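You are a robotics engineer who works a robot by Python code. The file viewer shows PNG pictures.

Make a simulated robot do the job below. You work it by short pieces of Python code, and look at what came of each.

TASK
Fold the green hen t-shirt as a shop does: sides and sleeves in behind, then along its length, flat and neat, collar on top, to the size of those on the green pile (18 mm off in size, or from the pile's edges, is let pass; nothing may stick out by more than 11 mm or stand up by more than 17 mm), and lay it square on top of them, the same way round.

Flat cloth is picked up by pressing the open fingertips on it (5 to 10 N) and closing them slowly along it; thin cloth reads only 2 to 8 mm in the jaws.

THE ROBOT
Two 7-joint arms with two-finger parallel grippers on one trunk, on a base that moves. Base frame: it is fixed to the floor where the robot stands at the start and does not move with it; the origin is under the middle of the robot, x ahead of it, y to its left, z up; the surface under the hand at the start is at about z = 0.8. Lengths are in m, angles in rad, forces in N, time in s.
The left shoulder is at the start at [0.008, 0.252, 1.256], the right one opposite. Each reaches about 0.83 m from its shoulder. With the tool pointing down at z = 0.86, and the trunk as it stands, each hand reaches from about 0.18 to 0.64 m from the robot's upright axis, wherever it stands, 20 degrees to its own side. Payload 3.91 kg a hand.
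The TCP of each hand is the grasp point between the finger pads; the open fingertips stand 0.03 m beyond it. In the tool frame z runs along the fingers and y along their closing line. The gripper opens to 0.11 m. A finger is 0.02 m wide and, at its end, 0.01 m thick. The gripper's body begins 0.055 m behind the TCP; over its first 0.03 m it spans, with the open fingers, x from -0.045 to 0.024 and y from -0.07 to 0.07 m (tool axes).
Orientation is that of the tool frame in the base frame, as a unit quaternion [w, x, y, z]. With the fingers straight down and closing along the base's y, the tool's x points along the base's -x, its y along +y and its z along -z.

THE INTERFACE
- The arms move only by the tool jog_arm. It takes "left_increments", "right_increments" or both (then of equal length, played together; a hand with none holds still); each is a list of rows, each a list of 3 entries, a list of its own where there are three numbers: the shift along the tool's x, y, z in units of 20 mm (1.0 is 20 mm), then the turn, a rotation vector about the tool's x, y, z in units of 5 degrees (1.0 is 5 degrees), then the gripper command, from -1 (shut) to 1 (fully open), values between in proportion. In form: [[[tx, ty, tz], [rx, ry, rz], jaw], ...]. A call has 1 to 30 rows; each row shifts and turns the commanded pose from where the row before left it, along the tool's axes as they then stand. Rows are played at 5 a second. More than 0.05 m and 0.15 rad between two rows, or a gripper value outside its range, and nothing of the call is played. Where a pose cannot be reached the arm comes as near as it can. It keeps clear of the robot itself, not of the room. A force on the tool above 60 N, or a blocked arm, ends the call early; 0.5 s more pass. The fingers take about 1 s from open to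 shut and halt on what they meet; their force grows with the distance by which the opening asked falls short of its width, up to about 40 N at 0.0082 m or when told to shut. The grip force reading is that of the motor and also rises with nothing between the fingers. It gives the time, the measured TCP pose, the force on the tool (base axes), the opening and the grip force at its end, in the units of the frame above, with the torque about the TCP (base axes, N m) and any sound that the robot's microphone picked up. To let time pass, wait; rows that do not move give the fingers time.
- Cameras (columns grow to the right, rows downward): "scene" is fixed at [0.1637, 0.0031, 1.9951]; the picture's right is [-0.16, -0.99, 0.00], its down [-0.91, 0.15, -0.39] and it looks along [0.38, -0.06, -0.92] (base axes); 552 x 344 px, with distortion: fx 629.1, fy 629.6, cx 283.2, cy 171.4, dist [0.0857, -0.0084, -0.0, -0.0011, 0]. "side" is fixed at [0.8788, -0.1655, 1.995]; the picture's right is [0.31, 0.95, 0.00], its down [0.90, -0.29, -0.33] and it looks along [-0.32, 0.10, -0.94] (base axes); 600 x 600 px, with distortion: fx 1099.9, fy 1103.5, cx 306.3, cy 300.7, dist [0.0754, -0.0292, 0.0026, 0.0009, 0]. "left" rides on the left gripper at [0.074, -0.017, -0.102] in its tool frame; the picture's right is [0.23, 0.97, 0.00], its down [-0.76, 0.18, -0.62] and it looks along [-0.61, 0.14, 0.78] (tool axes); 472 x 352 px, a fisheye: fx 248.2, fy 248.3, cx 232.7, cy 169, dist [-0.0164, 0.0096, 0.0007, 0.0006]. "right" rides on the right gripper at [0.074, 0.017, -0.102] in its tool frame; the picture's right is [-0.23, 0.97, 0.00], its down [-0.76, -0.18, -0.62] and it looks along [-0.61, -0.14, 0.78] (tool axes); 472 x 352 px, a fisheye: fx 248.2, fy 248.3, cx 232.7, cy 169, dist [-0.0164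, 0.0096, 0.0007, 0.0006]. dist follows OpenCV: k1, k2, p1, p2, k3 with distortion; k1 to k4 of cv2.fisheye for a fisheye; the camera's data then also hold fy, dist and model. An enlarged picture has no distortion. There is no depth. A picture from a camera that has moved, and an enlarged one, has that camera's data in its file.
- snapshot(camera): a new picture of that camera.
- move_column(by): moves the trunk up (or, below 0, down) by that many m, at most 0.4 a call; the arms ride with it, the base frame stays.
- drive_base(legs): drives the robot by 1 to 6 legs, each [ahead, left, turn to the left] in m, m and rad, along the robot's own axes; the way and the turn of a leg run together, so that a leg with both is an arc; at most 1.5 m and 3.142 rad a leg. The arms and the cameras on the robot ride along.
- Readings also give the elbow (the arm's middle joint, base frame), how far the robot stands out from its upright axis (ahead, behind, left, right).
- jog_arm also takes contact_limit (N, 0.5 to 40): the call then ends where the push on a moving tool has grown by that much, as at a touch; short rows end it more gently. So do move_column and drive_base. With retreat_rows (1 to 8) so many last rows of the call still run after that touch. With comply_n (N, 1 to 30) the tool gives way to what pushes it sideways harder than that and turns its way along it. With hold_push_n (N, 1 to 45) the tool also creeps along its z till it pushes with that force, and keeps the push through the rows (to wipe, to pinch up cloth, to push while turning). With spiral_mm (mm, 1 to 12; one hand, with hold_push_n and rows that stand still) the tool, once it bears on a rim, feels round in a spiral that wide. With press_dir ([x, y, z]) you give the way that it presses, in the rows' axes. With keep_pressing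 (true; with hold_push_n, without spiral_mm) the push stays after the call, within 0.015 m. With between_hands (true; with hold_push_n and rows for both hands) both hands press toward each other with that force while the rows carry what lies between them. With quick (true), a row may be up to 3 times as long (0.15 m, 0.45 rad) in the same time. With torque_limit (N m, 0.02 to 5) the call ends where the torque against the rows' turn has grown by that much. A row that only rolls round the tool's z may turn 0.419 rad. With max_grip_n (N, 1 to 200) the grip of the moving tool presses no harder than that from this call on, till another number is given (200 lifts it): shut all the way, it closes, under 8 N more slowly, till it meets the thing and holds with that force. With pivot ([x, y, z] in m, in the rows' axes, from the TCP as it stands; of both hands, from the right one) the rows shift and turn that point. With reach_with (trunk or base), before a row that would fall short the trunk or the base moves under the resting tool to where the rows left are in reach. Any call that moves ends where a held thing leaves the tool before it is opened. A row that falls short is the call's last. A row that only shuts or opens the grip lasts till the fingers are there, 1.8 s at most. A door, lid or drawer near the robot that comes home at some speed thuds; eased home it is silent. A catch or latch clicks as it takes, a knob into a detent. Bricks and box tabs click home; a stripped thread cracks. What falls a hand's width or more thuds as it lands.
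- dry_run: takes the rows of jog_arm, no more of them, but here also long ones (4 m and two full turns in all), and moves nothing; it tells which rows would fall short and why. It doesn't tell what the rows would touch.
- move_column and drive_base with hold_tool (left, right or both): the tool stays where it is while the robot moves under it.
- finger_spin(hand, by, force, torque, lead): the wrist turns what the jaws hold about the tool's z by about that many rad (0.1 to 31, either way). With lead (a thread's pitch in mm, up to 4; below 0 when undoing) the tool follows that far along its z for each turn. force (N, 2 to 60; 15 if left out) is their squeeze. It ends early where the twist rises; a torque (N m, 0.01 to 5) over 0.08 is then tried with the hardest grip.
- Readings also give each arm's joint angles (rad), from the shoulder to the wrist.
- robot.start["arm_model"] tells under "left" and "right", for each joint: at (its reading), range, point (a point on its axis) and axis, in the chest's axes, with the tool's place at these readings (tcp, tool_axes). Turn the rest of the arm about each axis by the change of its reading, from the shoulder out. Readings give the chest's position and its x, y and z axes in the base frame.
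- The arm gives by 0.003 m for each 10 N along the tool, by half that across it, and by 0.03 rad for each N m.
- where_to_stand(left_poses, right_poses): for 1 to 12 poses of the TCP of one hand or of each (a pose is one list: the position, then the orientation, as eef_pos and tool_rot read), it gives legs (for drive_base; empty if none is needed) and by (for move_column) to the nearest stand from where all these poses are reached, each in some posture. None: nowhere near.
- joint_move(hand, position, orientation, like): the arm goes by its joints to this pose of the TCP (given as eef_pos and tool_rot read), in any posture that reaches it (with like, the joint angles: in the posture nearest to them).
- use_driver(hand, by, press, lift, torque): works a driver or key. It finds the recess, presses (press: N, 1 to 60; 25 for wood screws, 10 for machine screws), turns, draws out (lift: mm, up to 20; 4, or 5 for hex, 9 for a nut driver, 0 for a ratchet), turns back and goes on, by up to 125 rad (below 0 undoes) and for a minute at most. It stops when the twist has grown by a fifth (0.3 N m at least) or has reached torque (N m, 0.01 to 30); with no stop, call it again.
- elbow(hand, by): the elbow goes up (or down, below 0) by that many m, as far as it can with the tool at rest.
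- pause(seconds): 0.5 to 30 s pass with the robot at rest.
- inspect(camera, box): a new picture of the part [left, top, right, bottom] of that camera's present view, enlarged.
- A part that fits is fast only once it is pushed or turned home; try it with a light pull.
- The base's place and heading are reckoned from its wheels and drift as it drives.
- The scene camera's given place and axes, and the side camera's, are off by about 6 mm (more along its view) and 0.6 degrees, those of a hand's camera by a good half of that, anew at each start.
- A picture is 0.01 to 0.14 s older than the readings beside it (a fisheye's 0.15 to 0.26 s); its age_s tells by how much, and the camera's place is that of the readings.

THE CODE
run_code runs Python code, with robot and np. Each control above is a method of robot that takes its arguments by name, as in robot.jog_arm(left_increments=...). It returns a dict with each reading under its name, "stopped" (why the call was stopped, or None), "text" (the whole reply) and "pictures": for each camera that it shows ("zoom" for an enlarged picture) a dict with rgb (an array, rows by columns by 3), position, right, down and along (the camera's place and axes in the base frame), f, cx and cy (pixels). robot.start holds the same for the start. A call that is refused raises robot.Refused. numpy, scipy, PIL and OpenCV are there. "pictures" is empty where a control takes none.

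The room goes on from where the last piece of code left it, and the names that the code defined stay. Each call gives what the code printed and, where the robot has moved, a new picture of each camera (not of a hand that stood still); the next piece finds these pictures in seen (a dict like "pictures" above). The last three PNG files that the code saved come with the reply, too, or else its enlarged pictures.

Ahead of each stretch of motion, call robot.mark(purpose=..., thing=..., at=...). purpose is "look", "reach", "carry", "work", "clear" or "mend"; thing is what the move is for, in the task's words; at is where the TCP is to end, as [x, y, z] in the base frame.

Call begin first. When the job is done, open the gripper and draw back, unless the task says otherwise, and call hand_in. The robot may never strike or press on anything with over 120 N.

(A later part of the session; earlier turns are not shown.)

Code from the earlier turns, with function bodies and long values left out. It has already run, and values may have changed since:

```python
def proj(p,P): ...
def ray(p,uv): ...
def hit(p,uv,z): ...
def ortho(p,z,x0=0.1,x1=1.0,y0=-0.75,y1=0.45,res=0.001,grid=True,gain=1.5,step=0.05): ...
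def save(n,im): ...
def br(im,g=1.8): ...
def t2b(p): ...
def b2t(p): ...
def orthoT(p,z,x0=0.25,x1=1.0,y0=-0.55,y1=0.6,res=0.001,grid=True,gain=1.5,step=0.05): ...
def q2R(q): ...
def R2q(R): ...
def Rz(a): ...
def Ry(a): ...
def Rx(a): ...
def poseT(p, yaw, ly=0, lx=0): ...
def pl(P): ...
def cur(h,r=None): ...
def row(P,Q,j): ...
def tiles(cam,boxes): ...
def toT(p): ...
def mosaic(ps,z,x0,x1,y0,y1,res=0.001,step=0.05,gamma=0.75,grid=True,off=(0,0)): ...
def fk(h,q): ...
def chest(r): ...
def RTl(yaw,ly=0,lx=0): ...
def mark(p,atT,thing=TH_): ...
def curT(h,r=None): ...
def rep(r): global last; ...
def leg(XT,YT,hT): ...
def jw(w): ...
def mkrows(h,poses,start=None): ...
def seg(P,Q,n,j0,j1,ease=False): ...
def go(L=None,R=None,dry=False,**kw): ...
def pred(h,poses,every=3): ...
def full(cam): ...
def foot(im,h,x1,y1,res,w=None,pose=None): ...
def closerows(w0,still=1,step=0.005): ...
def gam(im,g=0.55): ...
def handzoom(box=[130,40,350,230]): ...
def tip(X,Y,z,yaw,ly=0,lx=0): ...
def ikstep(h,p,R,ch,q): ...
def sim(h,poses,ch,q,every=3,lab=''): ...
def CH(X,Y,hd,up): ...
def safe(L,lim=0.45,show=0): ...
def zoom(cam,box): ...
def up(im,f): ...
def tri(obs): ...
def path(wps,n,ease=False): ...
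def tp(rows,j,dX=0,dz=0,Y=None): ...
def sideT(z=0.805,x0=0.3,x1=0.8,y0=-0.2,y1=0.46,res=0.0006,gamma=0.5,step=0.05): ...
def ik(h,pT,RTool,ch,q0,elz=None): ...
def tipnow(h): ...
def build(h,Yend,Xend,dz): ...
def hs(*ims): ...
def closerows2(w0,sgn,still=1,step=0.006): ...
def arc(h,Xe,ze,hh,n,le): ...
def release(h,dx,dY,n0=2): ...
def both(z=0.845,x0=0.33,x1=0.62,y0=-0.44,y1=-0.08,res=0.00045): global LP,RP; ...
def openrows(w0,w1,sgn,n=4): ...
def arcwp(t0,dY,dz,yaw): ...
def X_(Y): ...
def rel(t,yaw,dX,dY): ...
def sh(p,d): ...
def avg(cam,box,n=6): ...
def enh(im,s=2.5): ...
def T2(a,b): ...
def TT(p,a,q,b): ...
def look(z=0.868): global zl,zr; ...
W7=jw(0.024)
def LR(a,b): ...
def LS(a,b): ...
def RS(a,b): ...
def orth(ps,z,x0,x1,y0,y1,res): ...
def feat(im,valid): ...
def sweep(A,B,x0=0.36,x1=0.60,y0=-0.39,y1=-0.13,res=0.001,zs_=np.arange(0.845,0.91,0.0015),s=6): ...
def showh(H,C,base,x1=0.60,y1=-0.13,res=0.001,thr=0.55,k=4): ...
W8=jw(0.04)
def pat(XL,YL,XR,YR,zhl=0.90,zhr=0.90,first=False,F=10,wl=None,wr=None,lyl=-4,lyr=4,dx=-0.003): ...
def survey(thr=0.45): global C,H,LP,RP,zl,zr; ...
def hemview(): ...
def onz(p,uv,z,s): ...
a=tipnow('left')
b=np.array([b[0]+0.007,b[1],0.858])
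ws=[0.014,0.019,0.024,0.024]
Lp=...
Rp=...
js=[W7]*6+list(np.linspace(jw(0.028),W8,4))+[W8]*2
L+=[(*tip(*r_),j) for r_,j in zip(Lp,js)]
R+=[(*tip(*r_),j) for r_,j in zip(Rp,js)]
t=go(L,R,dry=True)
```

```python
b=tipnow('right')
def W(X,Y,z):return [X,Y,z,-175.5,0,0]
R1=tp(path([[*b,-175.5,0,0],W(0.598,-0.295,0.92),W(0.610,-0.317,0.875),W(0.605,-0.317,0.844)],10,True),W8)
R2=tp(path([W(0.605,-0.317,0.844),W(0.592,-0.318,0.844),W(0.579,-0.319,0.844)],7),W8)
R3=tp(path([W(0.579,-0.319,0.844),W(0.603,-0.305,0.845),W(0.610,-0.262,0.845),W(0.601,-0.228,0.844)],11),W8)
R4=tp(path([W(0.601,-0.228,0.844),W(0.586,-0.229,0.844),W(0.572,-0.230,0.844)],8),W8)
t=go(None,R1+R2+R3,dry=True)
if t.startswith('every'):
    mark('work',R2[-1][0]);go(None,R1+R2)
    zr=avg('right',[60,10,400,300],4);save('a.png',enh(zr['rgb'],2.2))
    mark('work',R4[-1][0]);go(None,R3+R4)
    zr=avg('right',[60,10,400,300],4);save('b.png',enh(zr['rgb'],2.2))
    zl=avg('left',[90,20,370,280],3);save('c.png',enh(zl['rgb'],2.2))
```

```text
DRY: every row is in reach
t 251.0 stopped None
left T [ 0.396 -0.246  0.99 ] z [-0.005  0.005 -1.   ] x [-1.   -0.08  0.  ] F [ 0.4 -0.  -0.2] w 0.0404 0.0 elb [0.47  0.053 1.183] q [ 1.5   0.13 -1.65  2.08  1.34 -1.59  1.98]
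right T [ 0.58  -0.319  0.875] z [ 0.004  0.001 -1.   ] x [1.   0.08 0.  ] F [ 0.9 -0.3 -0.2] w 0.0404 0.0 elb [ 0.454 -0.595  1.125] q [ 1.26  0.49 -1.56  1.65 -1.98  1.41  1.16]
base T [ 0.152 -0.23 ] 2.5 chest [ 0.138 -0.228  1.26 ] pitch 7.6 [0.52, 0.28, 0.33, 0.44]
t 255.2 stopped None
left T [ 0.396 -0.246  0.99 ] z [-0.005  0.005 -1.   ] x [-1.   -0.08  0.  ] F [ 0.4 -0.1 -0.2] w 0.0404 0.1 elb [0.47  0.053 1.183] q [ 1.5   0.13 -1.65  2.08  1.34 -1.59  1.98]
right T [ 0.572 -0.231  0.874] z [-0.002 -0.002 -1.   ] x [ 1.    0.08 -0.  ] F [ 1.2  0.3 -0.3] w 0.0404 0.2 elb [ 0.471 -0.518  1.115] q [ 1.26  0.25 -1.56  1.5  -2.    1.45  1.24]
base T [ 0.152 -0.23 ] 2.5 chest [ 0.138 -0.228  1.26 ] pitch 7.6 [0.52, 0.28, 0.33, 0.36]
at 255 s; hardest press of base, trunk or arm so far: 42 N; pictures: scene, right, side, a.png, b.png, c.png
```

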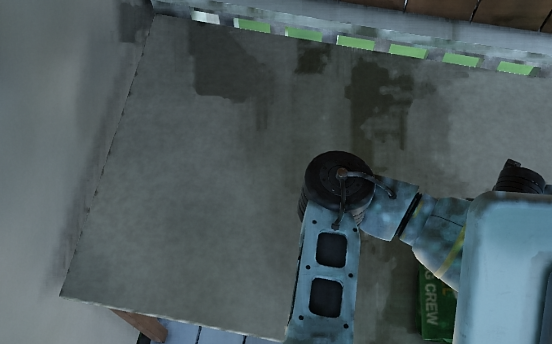

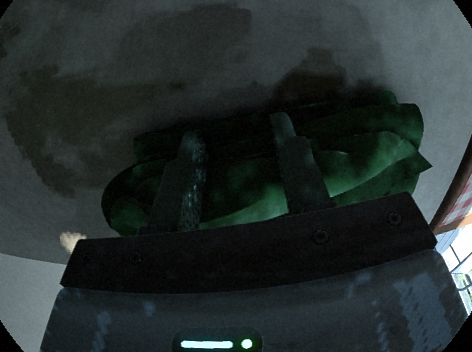

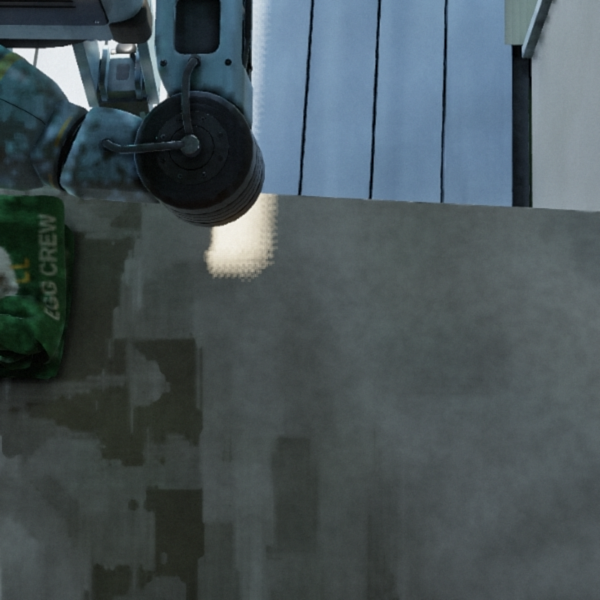

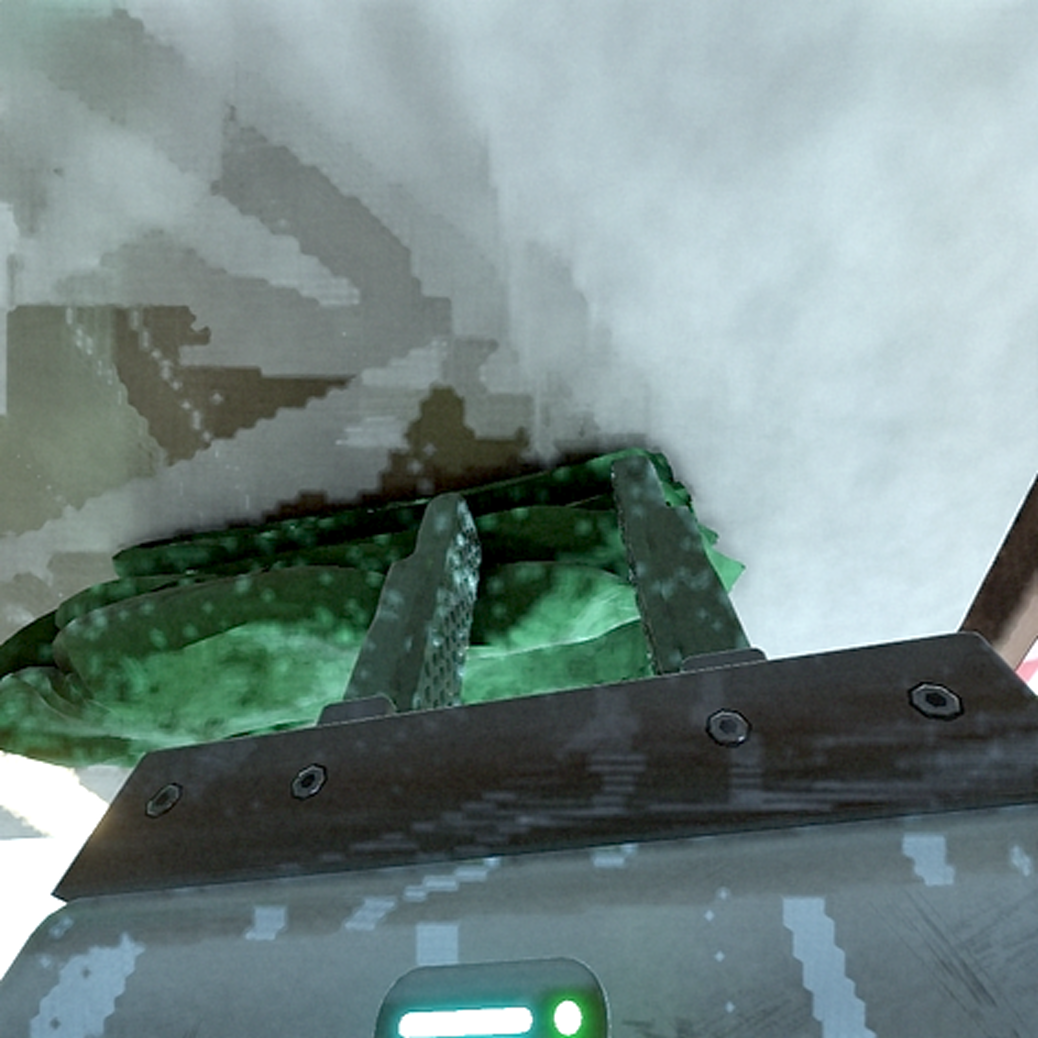

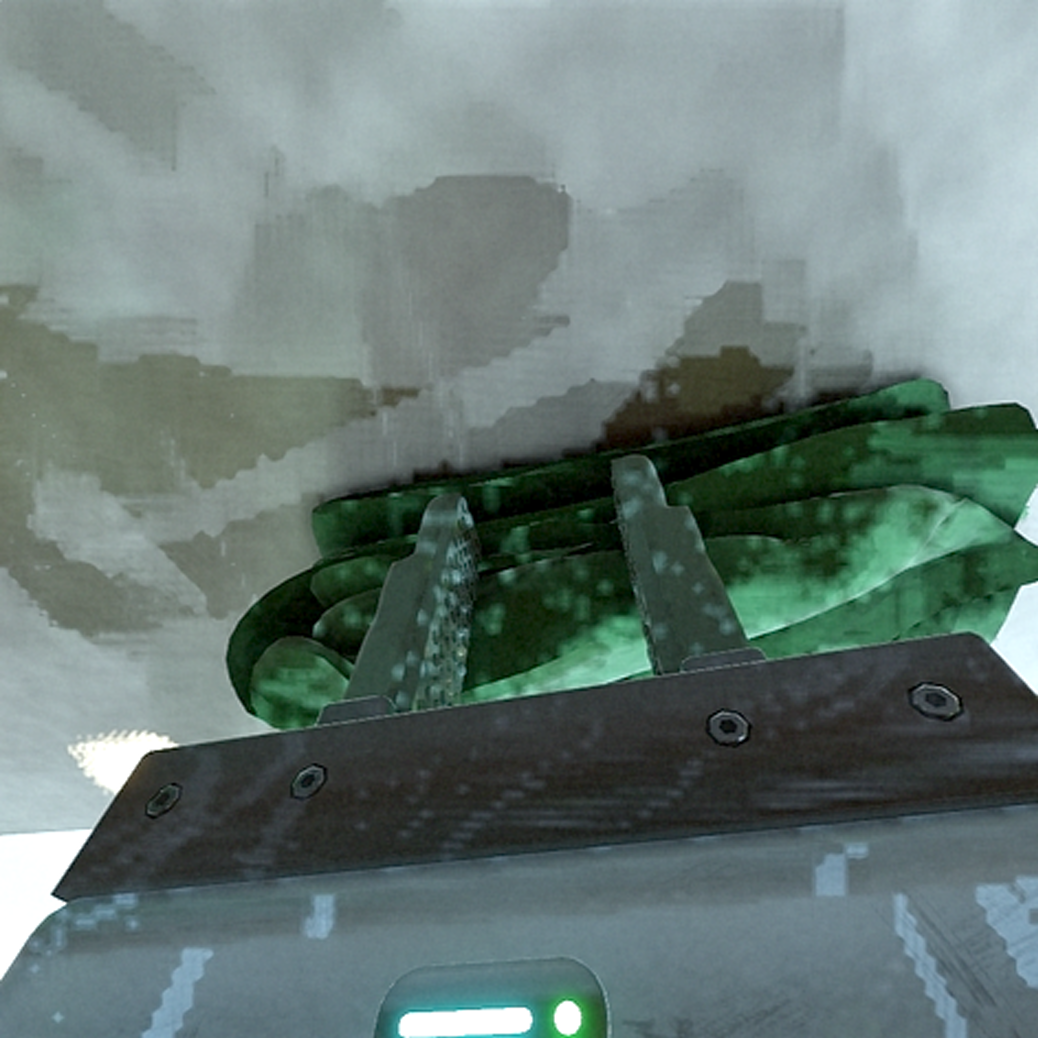

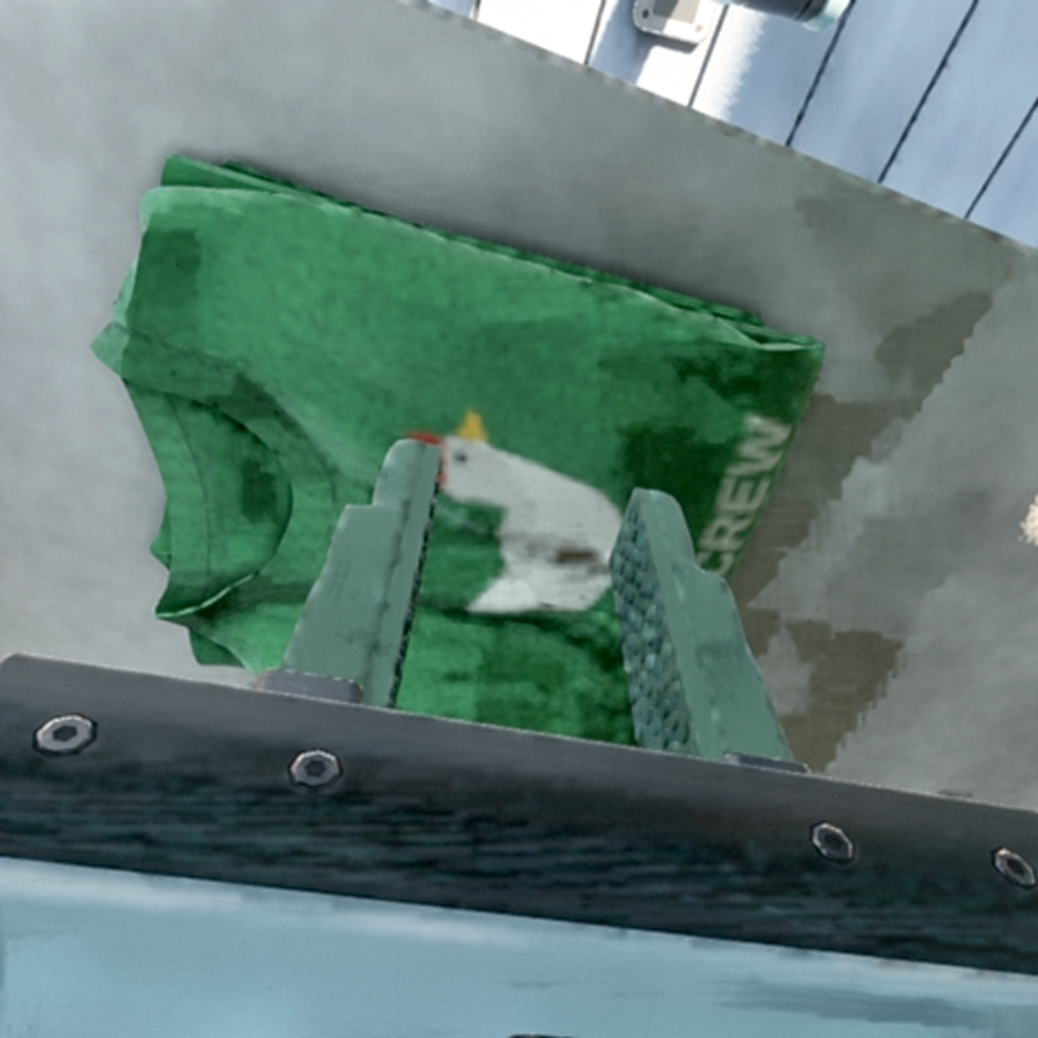

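```python
b=tipnow('right')
R1=tp(path([[*b,-175.5,0,0],W(0.588,-0.231,0.86),W(0.587,-0.232,0.91),W(0.552,-0.235,0.95)],10,True),W8)
mark('work',R1[-1][0]);go(None,R1);survey()
```

```text
t 257.8 stopped None
left T [ 0.396 -0.246  0.99 ] z [-0.005  0.005 -1.   ] x [-1.   -0.08  0.  ] F [ 0.2 -0.3  0. ] w 0.0404 0.2 elb [0.47  0.053 1.183] q [ 1.5   0.13 -1.65  2.08  1.34 -1.59  1.98]
right T [ 0.553 -0.235  0.98 ] z [-0.002 -0.    -1.   ] x [ 1.    0.08 -0.  ] F [ 0.  -0.1 -0.5] w 0.0404 0.0 elb [ 0.485 -0.536  1.16 ] q [ 1.4   0.31 -1.46  1.73 -1.86  1.63  1.36]
base T [ 0.152 -0.23 ] 2.5 chest [ 0.138 -0.228  1.26 ] pitch 7.6 [0.5, 0.28, 0.33, 0.38]
at 258 s; hardest press of base, trunk or arm so far: 42 N; pictures: scene, right, side, a.png, c.png, b.png
```

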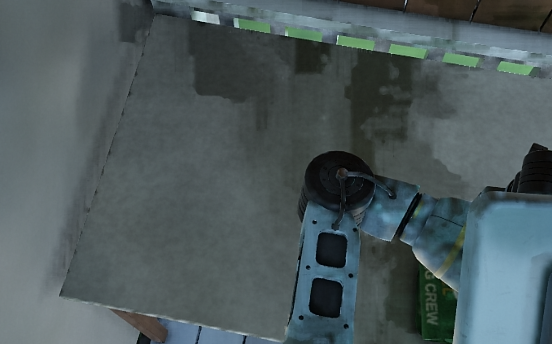

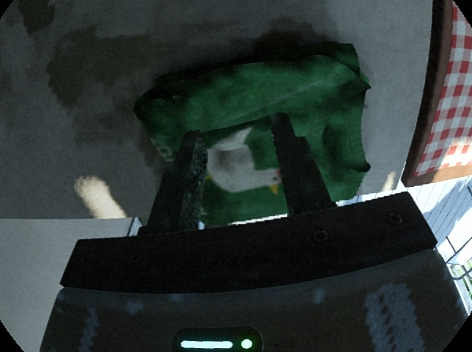

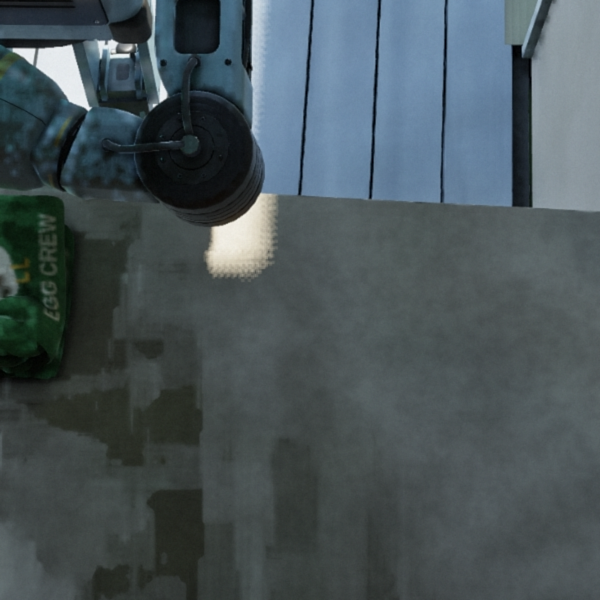

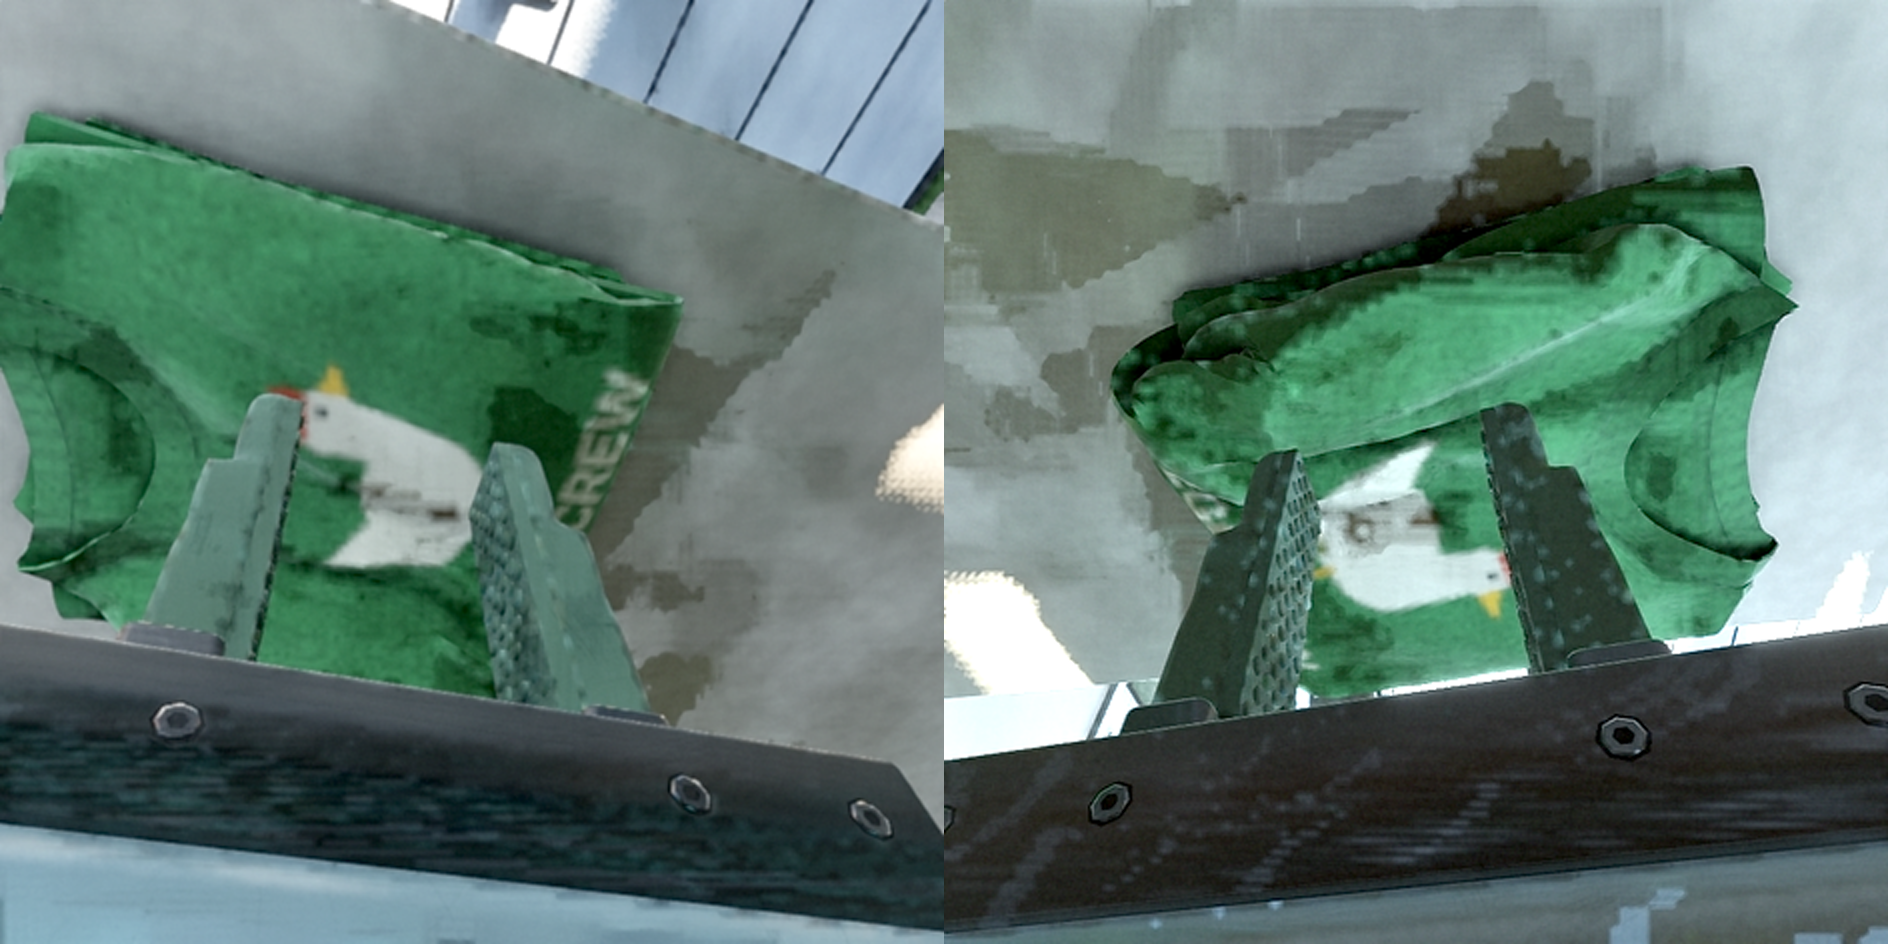

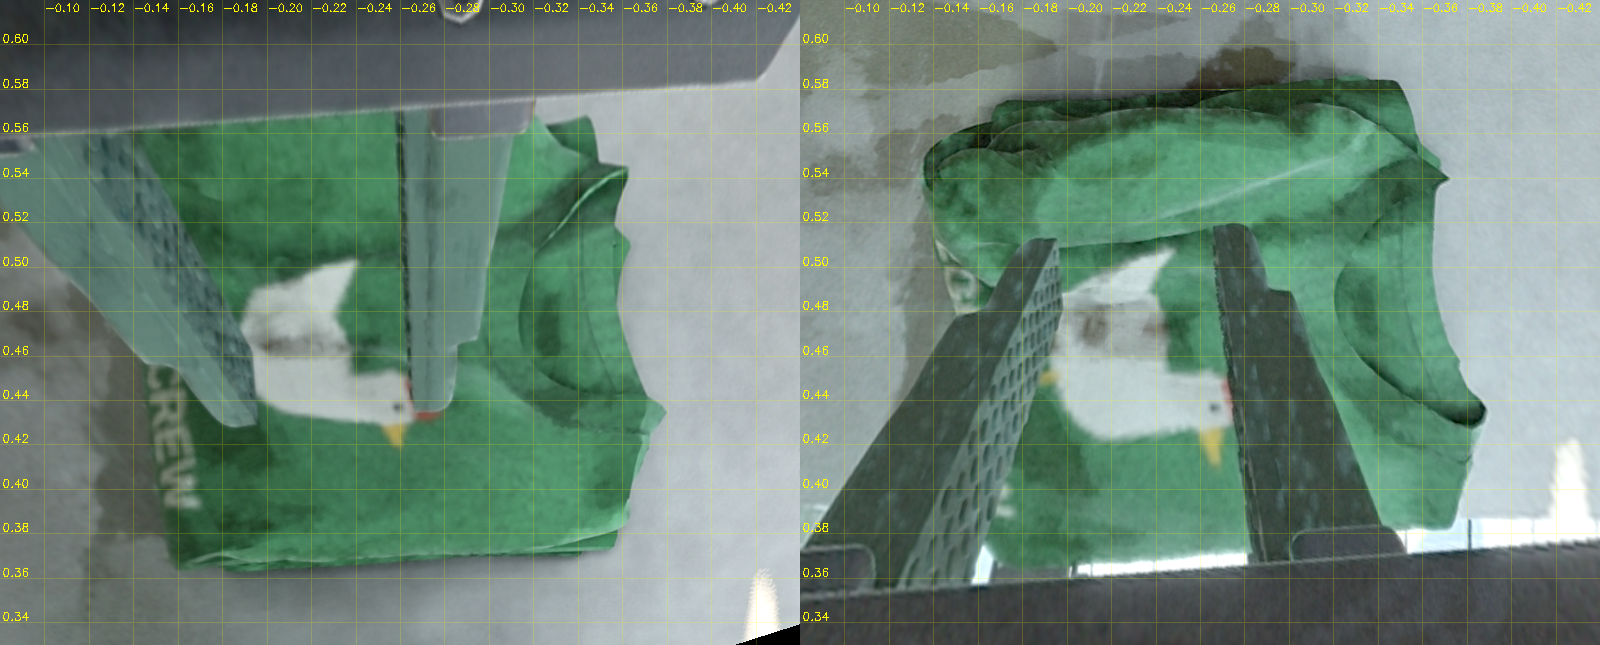

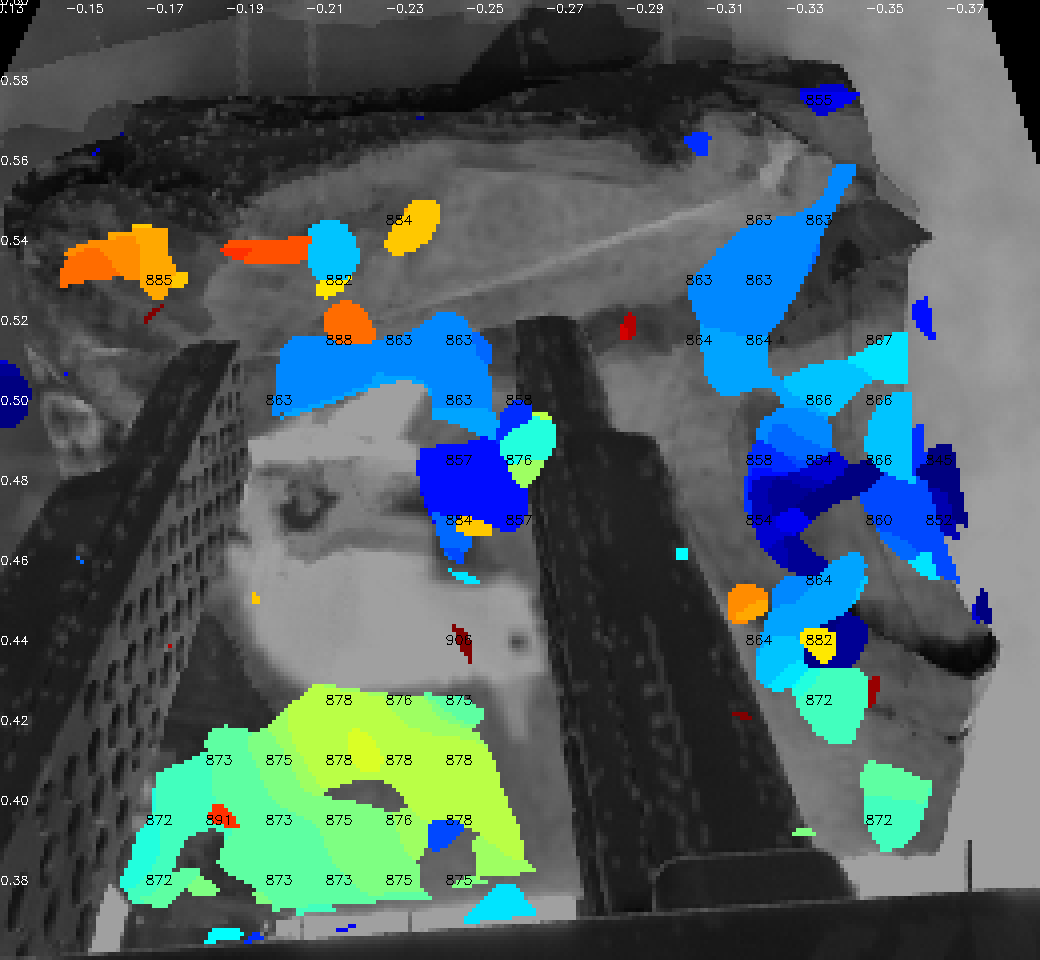

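```python
def patR(X,Y,w=W8,F=10,dx=0,zh=0.905,z0=0.861):
    p=tipnow('right')
    if p[2]<0.885: wp=[[*p,-175.5,0,0],W(p[0]*0.9+X*0.1,p[1]*0.9+Y*0.1,zh-0.008),W(p[0]*0.1+X*0.9,p[1]*0.1+Y*0.9,zh-0.004),W(X+dx,Y,z0)];n=11
    else: wp=[[*p,-175.5,0,0],W(X,Y,zh),W(X+dx,Y,z0)];n=9
    R=tp(path(wp,n,True),w)
    mark('work',R[-1][0]);go(None,R)
    r=robot.jog_arm(right_increments=[[[0,0,0],[0,0,0],w]]*7,hold_push_n=F);rep(r);print(tipnow('right'))
patR(0.533,-0.187)
zr=avg('right',[80,20,400,280],4);A_=enh(zr['rgb'],2)
patR(0.541,-0.257)
zr=avg('right',[80,20,400,280],4);save('d.png',hs(A_,enh(zr['rgb'],2)))
b=tipnow('right')
R1=tp(path([[*b,-175.5,0,0],W(b[0],b[1],0.90),W(0.547,-0.25,0.94),W(0.552,-0.24,0.955)],9,True),W8)
mark('work',R1[-1][0]);go(None,R1);survey()
```

```text
t 260.0 stopped None
left T [ 0.396 -0.246  0.99 ] z [-0.005  0.005 -1.   ] x [-1.   -0.08  0.  ] F [ 0.4 -0.1 -0.2] w 0.0404 0.1 elb [0.47  0.053 1.183] q [ 1.5   0.13 -1.65  2.08  1.34 -1.59  1.98]
right T [ 0.533 -0.186  0.89 ] z [-0.002 -0.002 -1.   ] x [ 1.    0.08 -0.  ] F [0.2 0.1 0.5] w 0.0404 0.1 elb [ 0.473 -0.487  1.115] q [ 1.27  0.16 -1.57  1.56 -2.    1.5   1.38]
base T [ 0.152 -0.23 ] 2.5 chest [ 0.138 -0.228  1.26 ] pitch 7.6 [0.48, 0.28, 0.33, 0.33]
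t 261.6 stopped None
left T [ 0.395 -0.246  0.99 ] z [-0.005  0.005 -1.   ] x [-1.   -0.08  0.  ] F [ 0.2 -0.2 -0.1] w 0.0404 0.1 elb [0.47  0.053 1.183] q [ 1.5   0.13 -1.65  2.08  1.34 -1.59  1.98]
right T [ 0.533 -0.186  0.881] z [-0.     0.002 -1.   ] x [ 1.    0.08 -0.  ] F [-0.2 -0.9  9.2] w 0.0403 0.0 elb [ 0.47  -0.486  1.11 ] q [ 1.26  0.15 -1.58  1.54 -2.02  1.48  1.38]
base T [ 0.152 -0.23 ] 2.5 chest [ 0.138 -0.228  1.26 ] pitch 7.6 [0.48, 0.28, 0.33, 0.33]
[ 0.533 -0.186  0.851]
t 264.6 stopped None
left T [ 0.396 -0.246  0.99 ] z [-0.003  0.005 -1.   ] x [-1.   -0.08  0.  ] F [ 0.4 -0.  -0.1] w 0.0404 0.0 elb [0.47  0.053 1.183] q [ 1.5   0.13 -1.65  2.08  1.34 -1.59  1.98]
right T [ 0.541 -0.258  0.887] z [ 0.    -0.002 -1.   ] x [1.   0.08 0.  ] F [ 0.  -0.3  0.1] w 0.0404 0.0 elb [ 0.464 -0.553  1.117] q [ 1.26  0.36 -1.56  1.7  -2.01  1.48  1.32]
base T [ 0.152 -0.23 ] 2.5 chest [ 0.138 -0.228  1.26 ] pitch 7.6 [0.49, 0.28, 0.33, 0.4]
t 266.3 stopped None
left T [ 0.395 -0.246  0.99 ] z [-0.005  0.005 -1.   ] x [-1.   -0.08  0.  ] F [ 0.8 -0.4 -0.1] w 0.0404 0.1 elb [0.47  0.053 1.183] q [ 1.5   0.13 -1.65  2.08  1.34 -1.58  1.98]
right T [ 0.54  -0.257  0.877] z [ 0.001  0.004 -1.   ] x [1.   0.08 0.  ] F [-0.2 -0.8  9.7] w 0.0404 0.0 elb [ 0.462 -0.553  1.112] q [ 1.24  0.36 -1.57  1.69 -2.02  1.46  1.32]
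base T [ 0.152 -0.23 ] 2.5 chest [ 0.138 -0.228  1.26 ] pitch 7.6 [0.49, 0.28, 0.33, 0.4]
[ 0.54  -0.257  0.847]
t 268.5 stopped None
left T [ 0.396 -0.246  0.99 ] z [-0.005  0.005 -1.   ] x [-1.   -0.08  0.  ] F [ 0.6  0.  -0.1] w 0.0404 0.1 elb [0.47  0.053 1.183] q [ 1.5   0.13 -1.65  2.08  1.34 -1.59  1.98]
right T [ 0.552 -0.24   0.981] z [ 0.001 -0.006 -1.   ] x [1.   0.07 0.  ] F [ 0.7 -0.2 -0.2] w 0.0404 0.0 elb [ 0.484 -0.54   1.159] q [ 1.39  0.32 -1.45  1.74 -1.87  1.64  1.37]
base T [ 0.152 -0.23 ] 2.5 chest [ 0.139 -0.228  1.26 ] pitch 7.6 [0.5, 0.28, 0.33, 0.39]
at 269 s; hardest press of base, trunk or arm so far: 42 N; pictures: scene, right, side, a.png, c.png, b.png
```

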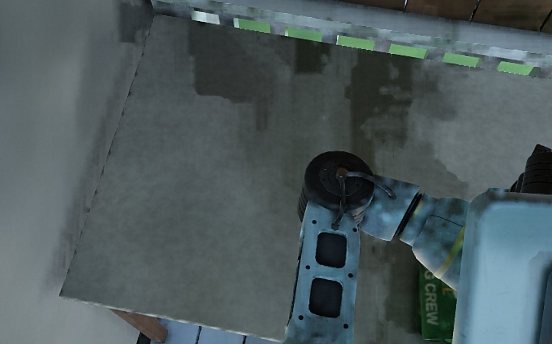

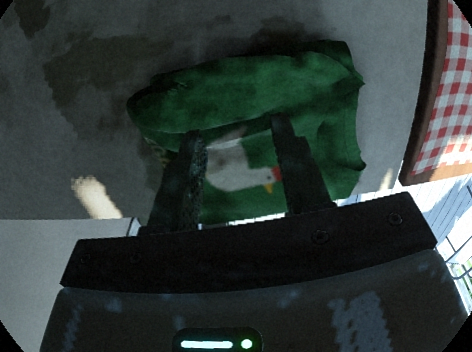

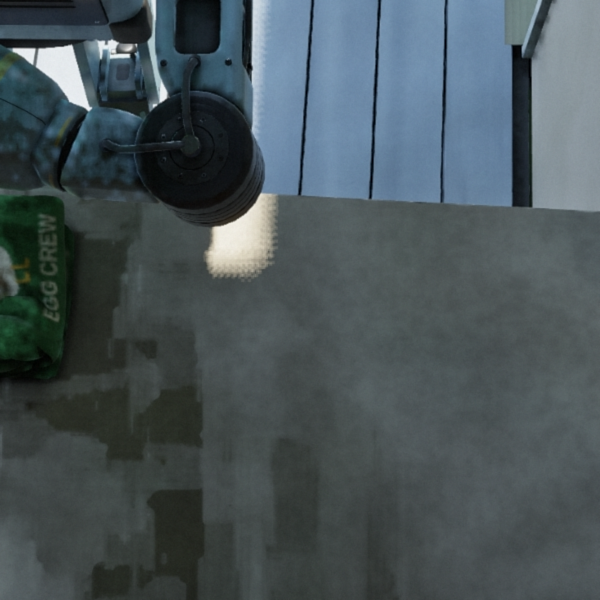

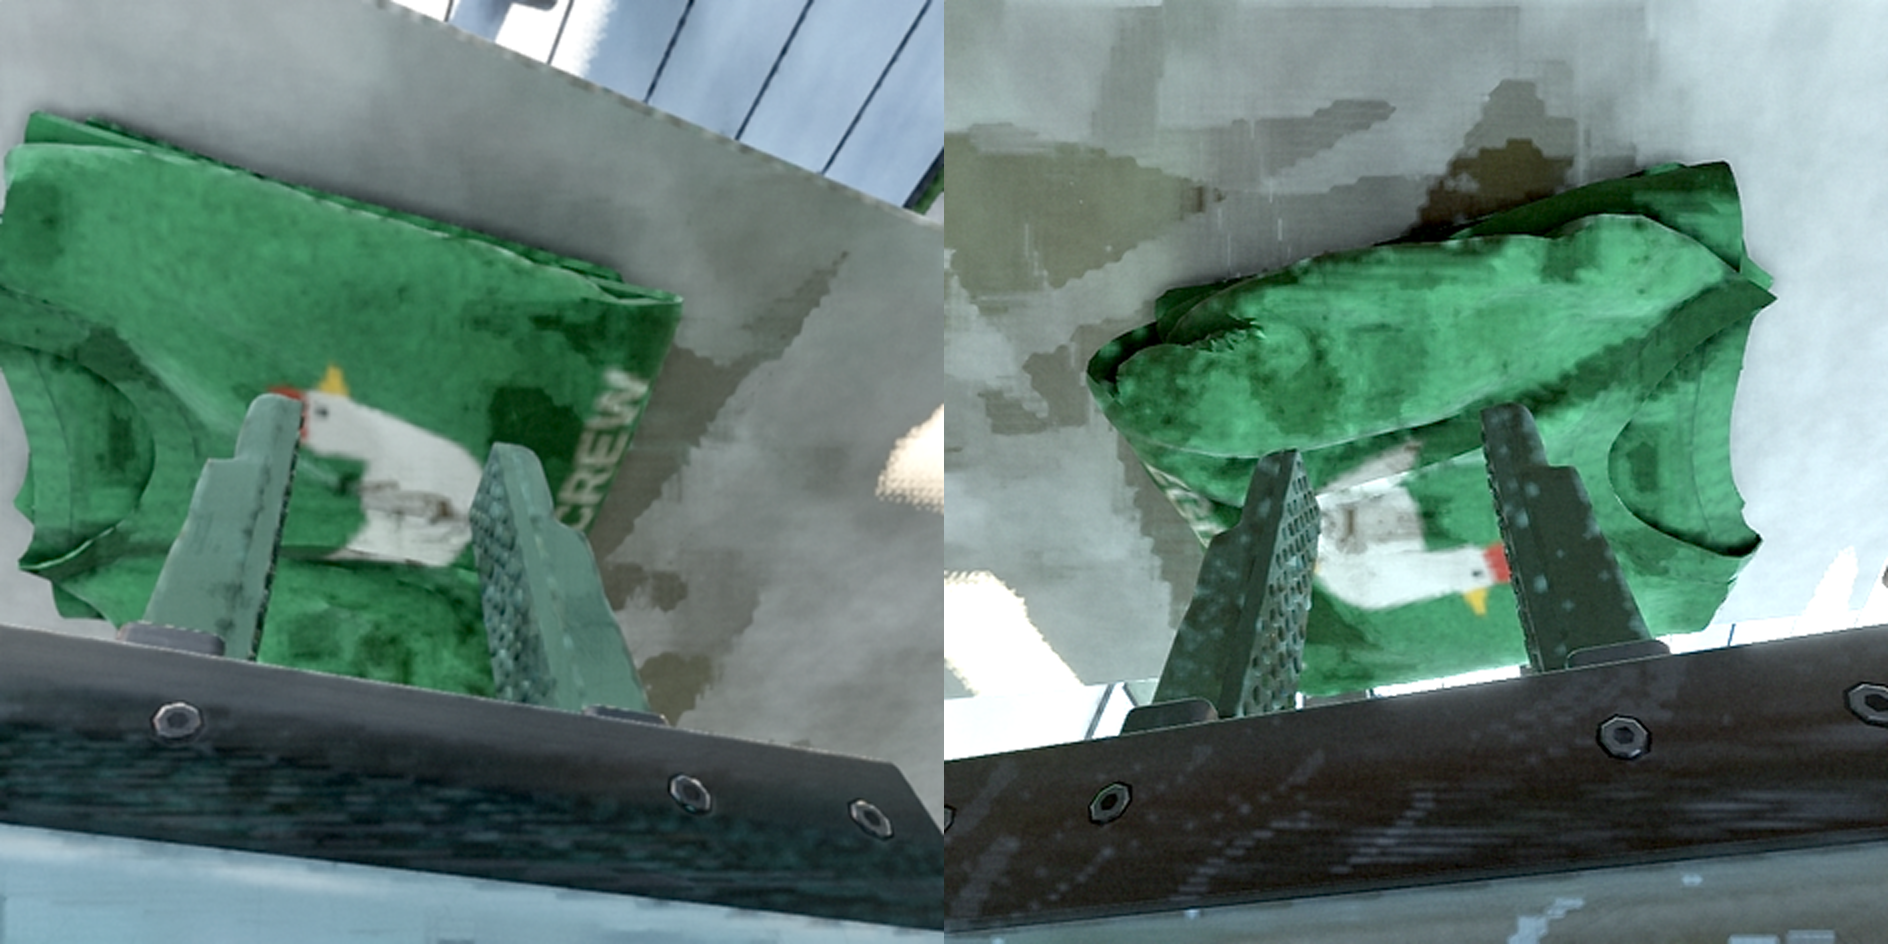

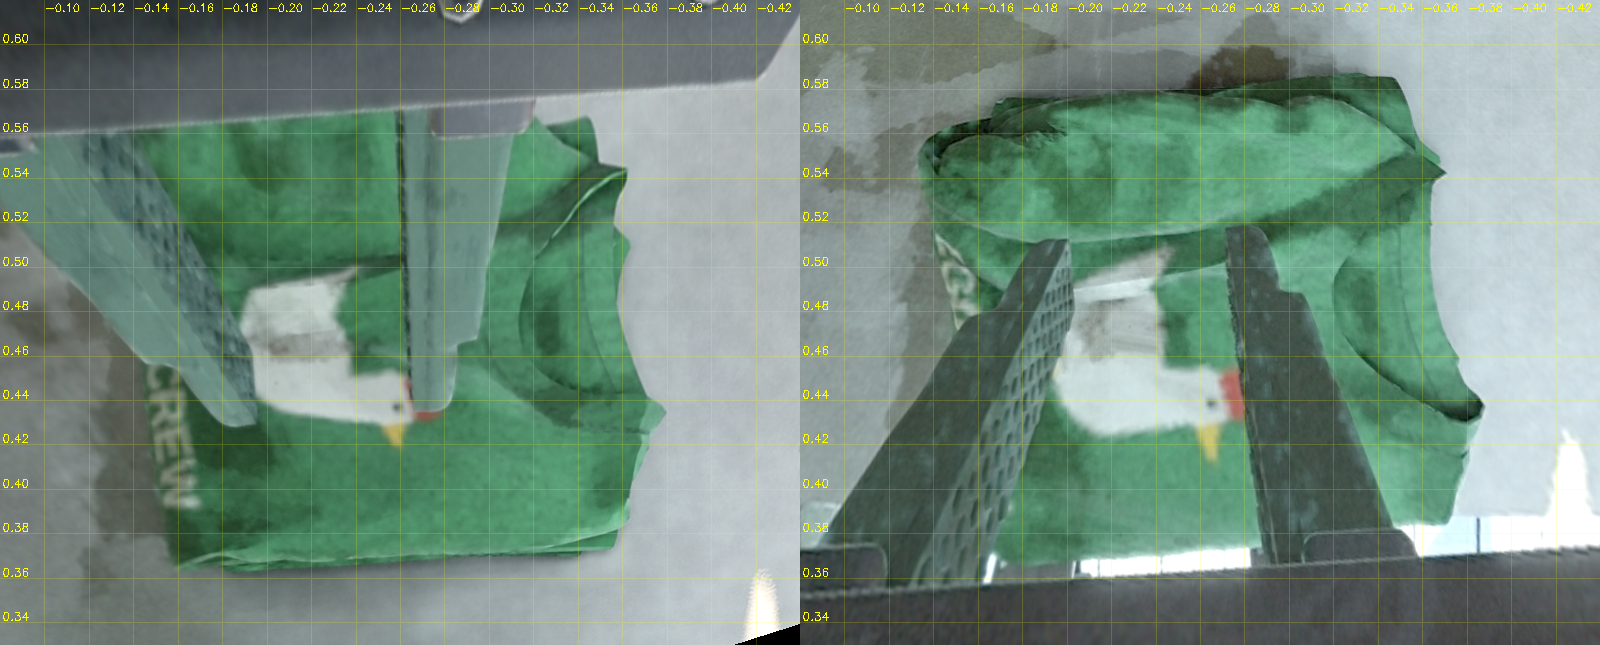

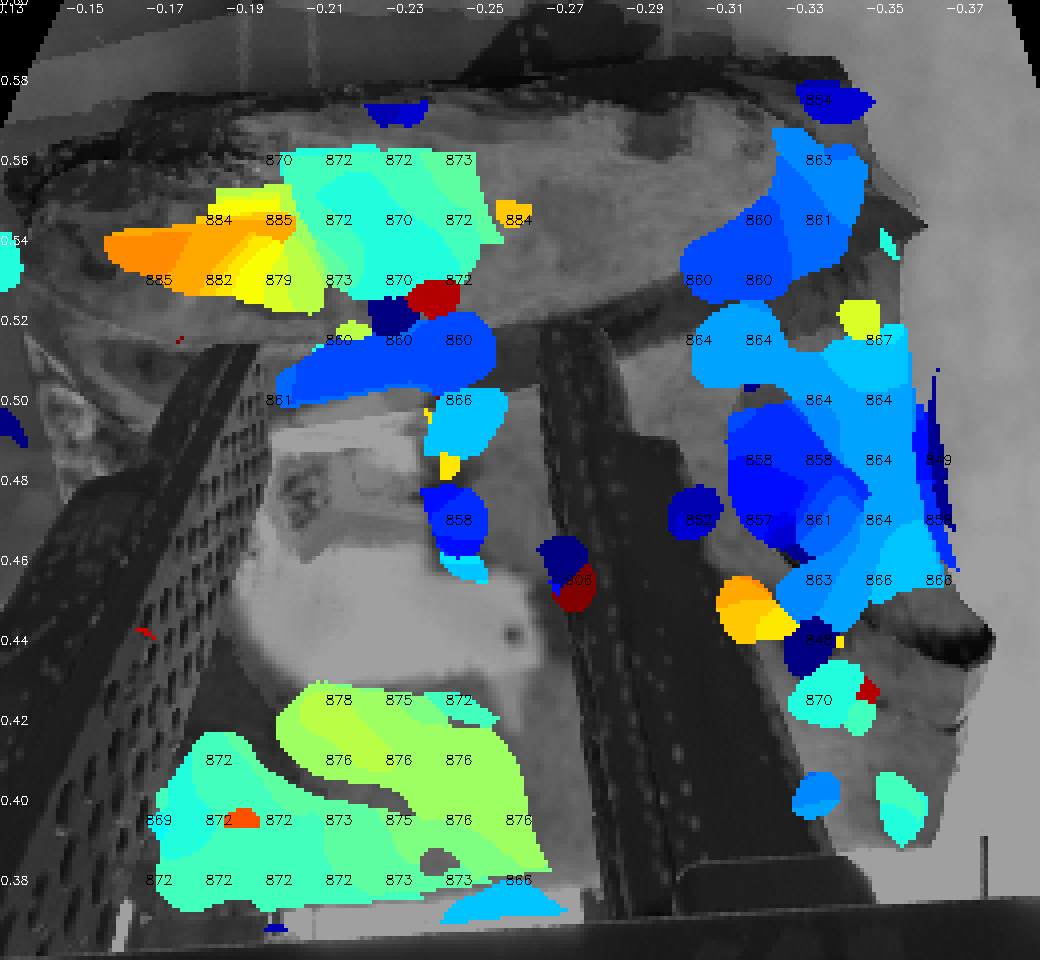

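```python
W10=jw(0.02)
p=tipnow('right')
Rp=path([[*p,-175.5,0,0],W(0.543,-0.185,0.925),W(0.541,-0.172,0.90),W(0.541,-0.171,0.861)],10,True)
R=[(*tip(*r_),j) for r_,j in zip(Rp,list(np.linspace(W8,W10,5))+[W10]*5)]
mark('work',R[-1][0]);go(None,R)
r=robot.jog_arm(right_increments=[[[0,0,0],[0,0,0],W10]]*20,hold_push_n=14);rep(r);print(tipnow('right'))
zr=avg('right',[130,30,350,250],5);save('a.png',enh(zr['rgb'],2.3))
save('b.png',sideT(z=0.86,x0=0.32,x1=0.62,y0=-0.2,y1=0.0,res=0.0004,step=0.02))
```

```text
t 270.9 stopped None
left T [ 0.396 -0.246  0.99 ] z [-0.005  0.005 -1.   ] x [-1.   -0.08  0.  ] F [ 0.4 -0.1 -0.2] w 0.0404 0.0 elb [0.47  0.053 1.183] q [ 1.5   0.13 -1.65  2.08  1.34 -1.59  1.98]
right T [ 0.54  -0.171  0.891] z [ 0.002  0.    -1.   ] x [1.   0.08 0.  ] F [0.5 0.1 0.4] w 0.0204 0.0 elb [ 0.473 -0.471  1.115] q [ 1.27  0.11 -1.56  1.49 -2.    1.5   1.36]
base T [ 0.152 -0.23 ] 2.5 chest [ 0.138 -0.228  1.26 ] pitch 7.6 [0.49, 0.28, 0.33, 0.32]
t 275.1 stopped None
left T [ 0.395 -0.246  0.99 ] z [-0.004  0.007 -1.   ] x [-1.   -0.08  0.  ] F [ 0.5 -0.2 -0.1] w 0.0404 0.1 elb [0.47  0.053 1.183] q [ 1.5   0.13 -1.65  2.08  1.34 -1.59  1.98]
right T [ 0.541 -0.17   0.882] z [ 0.005 -0.003 -1.   ] x [1.   0.08 0.  ] F [-1.3 -1.7 13.7] w 0.0204 0.1 elb [ 0.471 -0.467  1.112] q [ 1.26  0.1  -1.57  1.46 -2.02  1.48  1.35]
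base T [ 0.152 -0.23 ] 2.5 chest [ 0.138 -0.228  1.259] pitch 7.6 [0.49, 0.28, 0.33, 0.32]
[ 0.541 -0.17   0.852]
at 275 s; hardest press of base, trunk or arm so far: 42 N; pictures: scene, right, side, a.png, b.png
```

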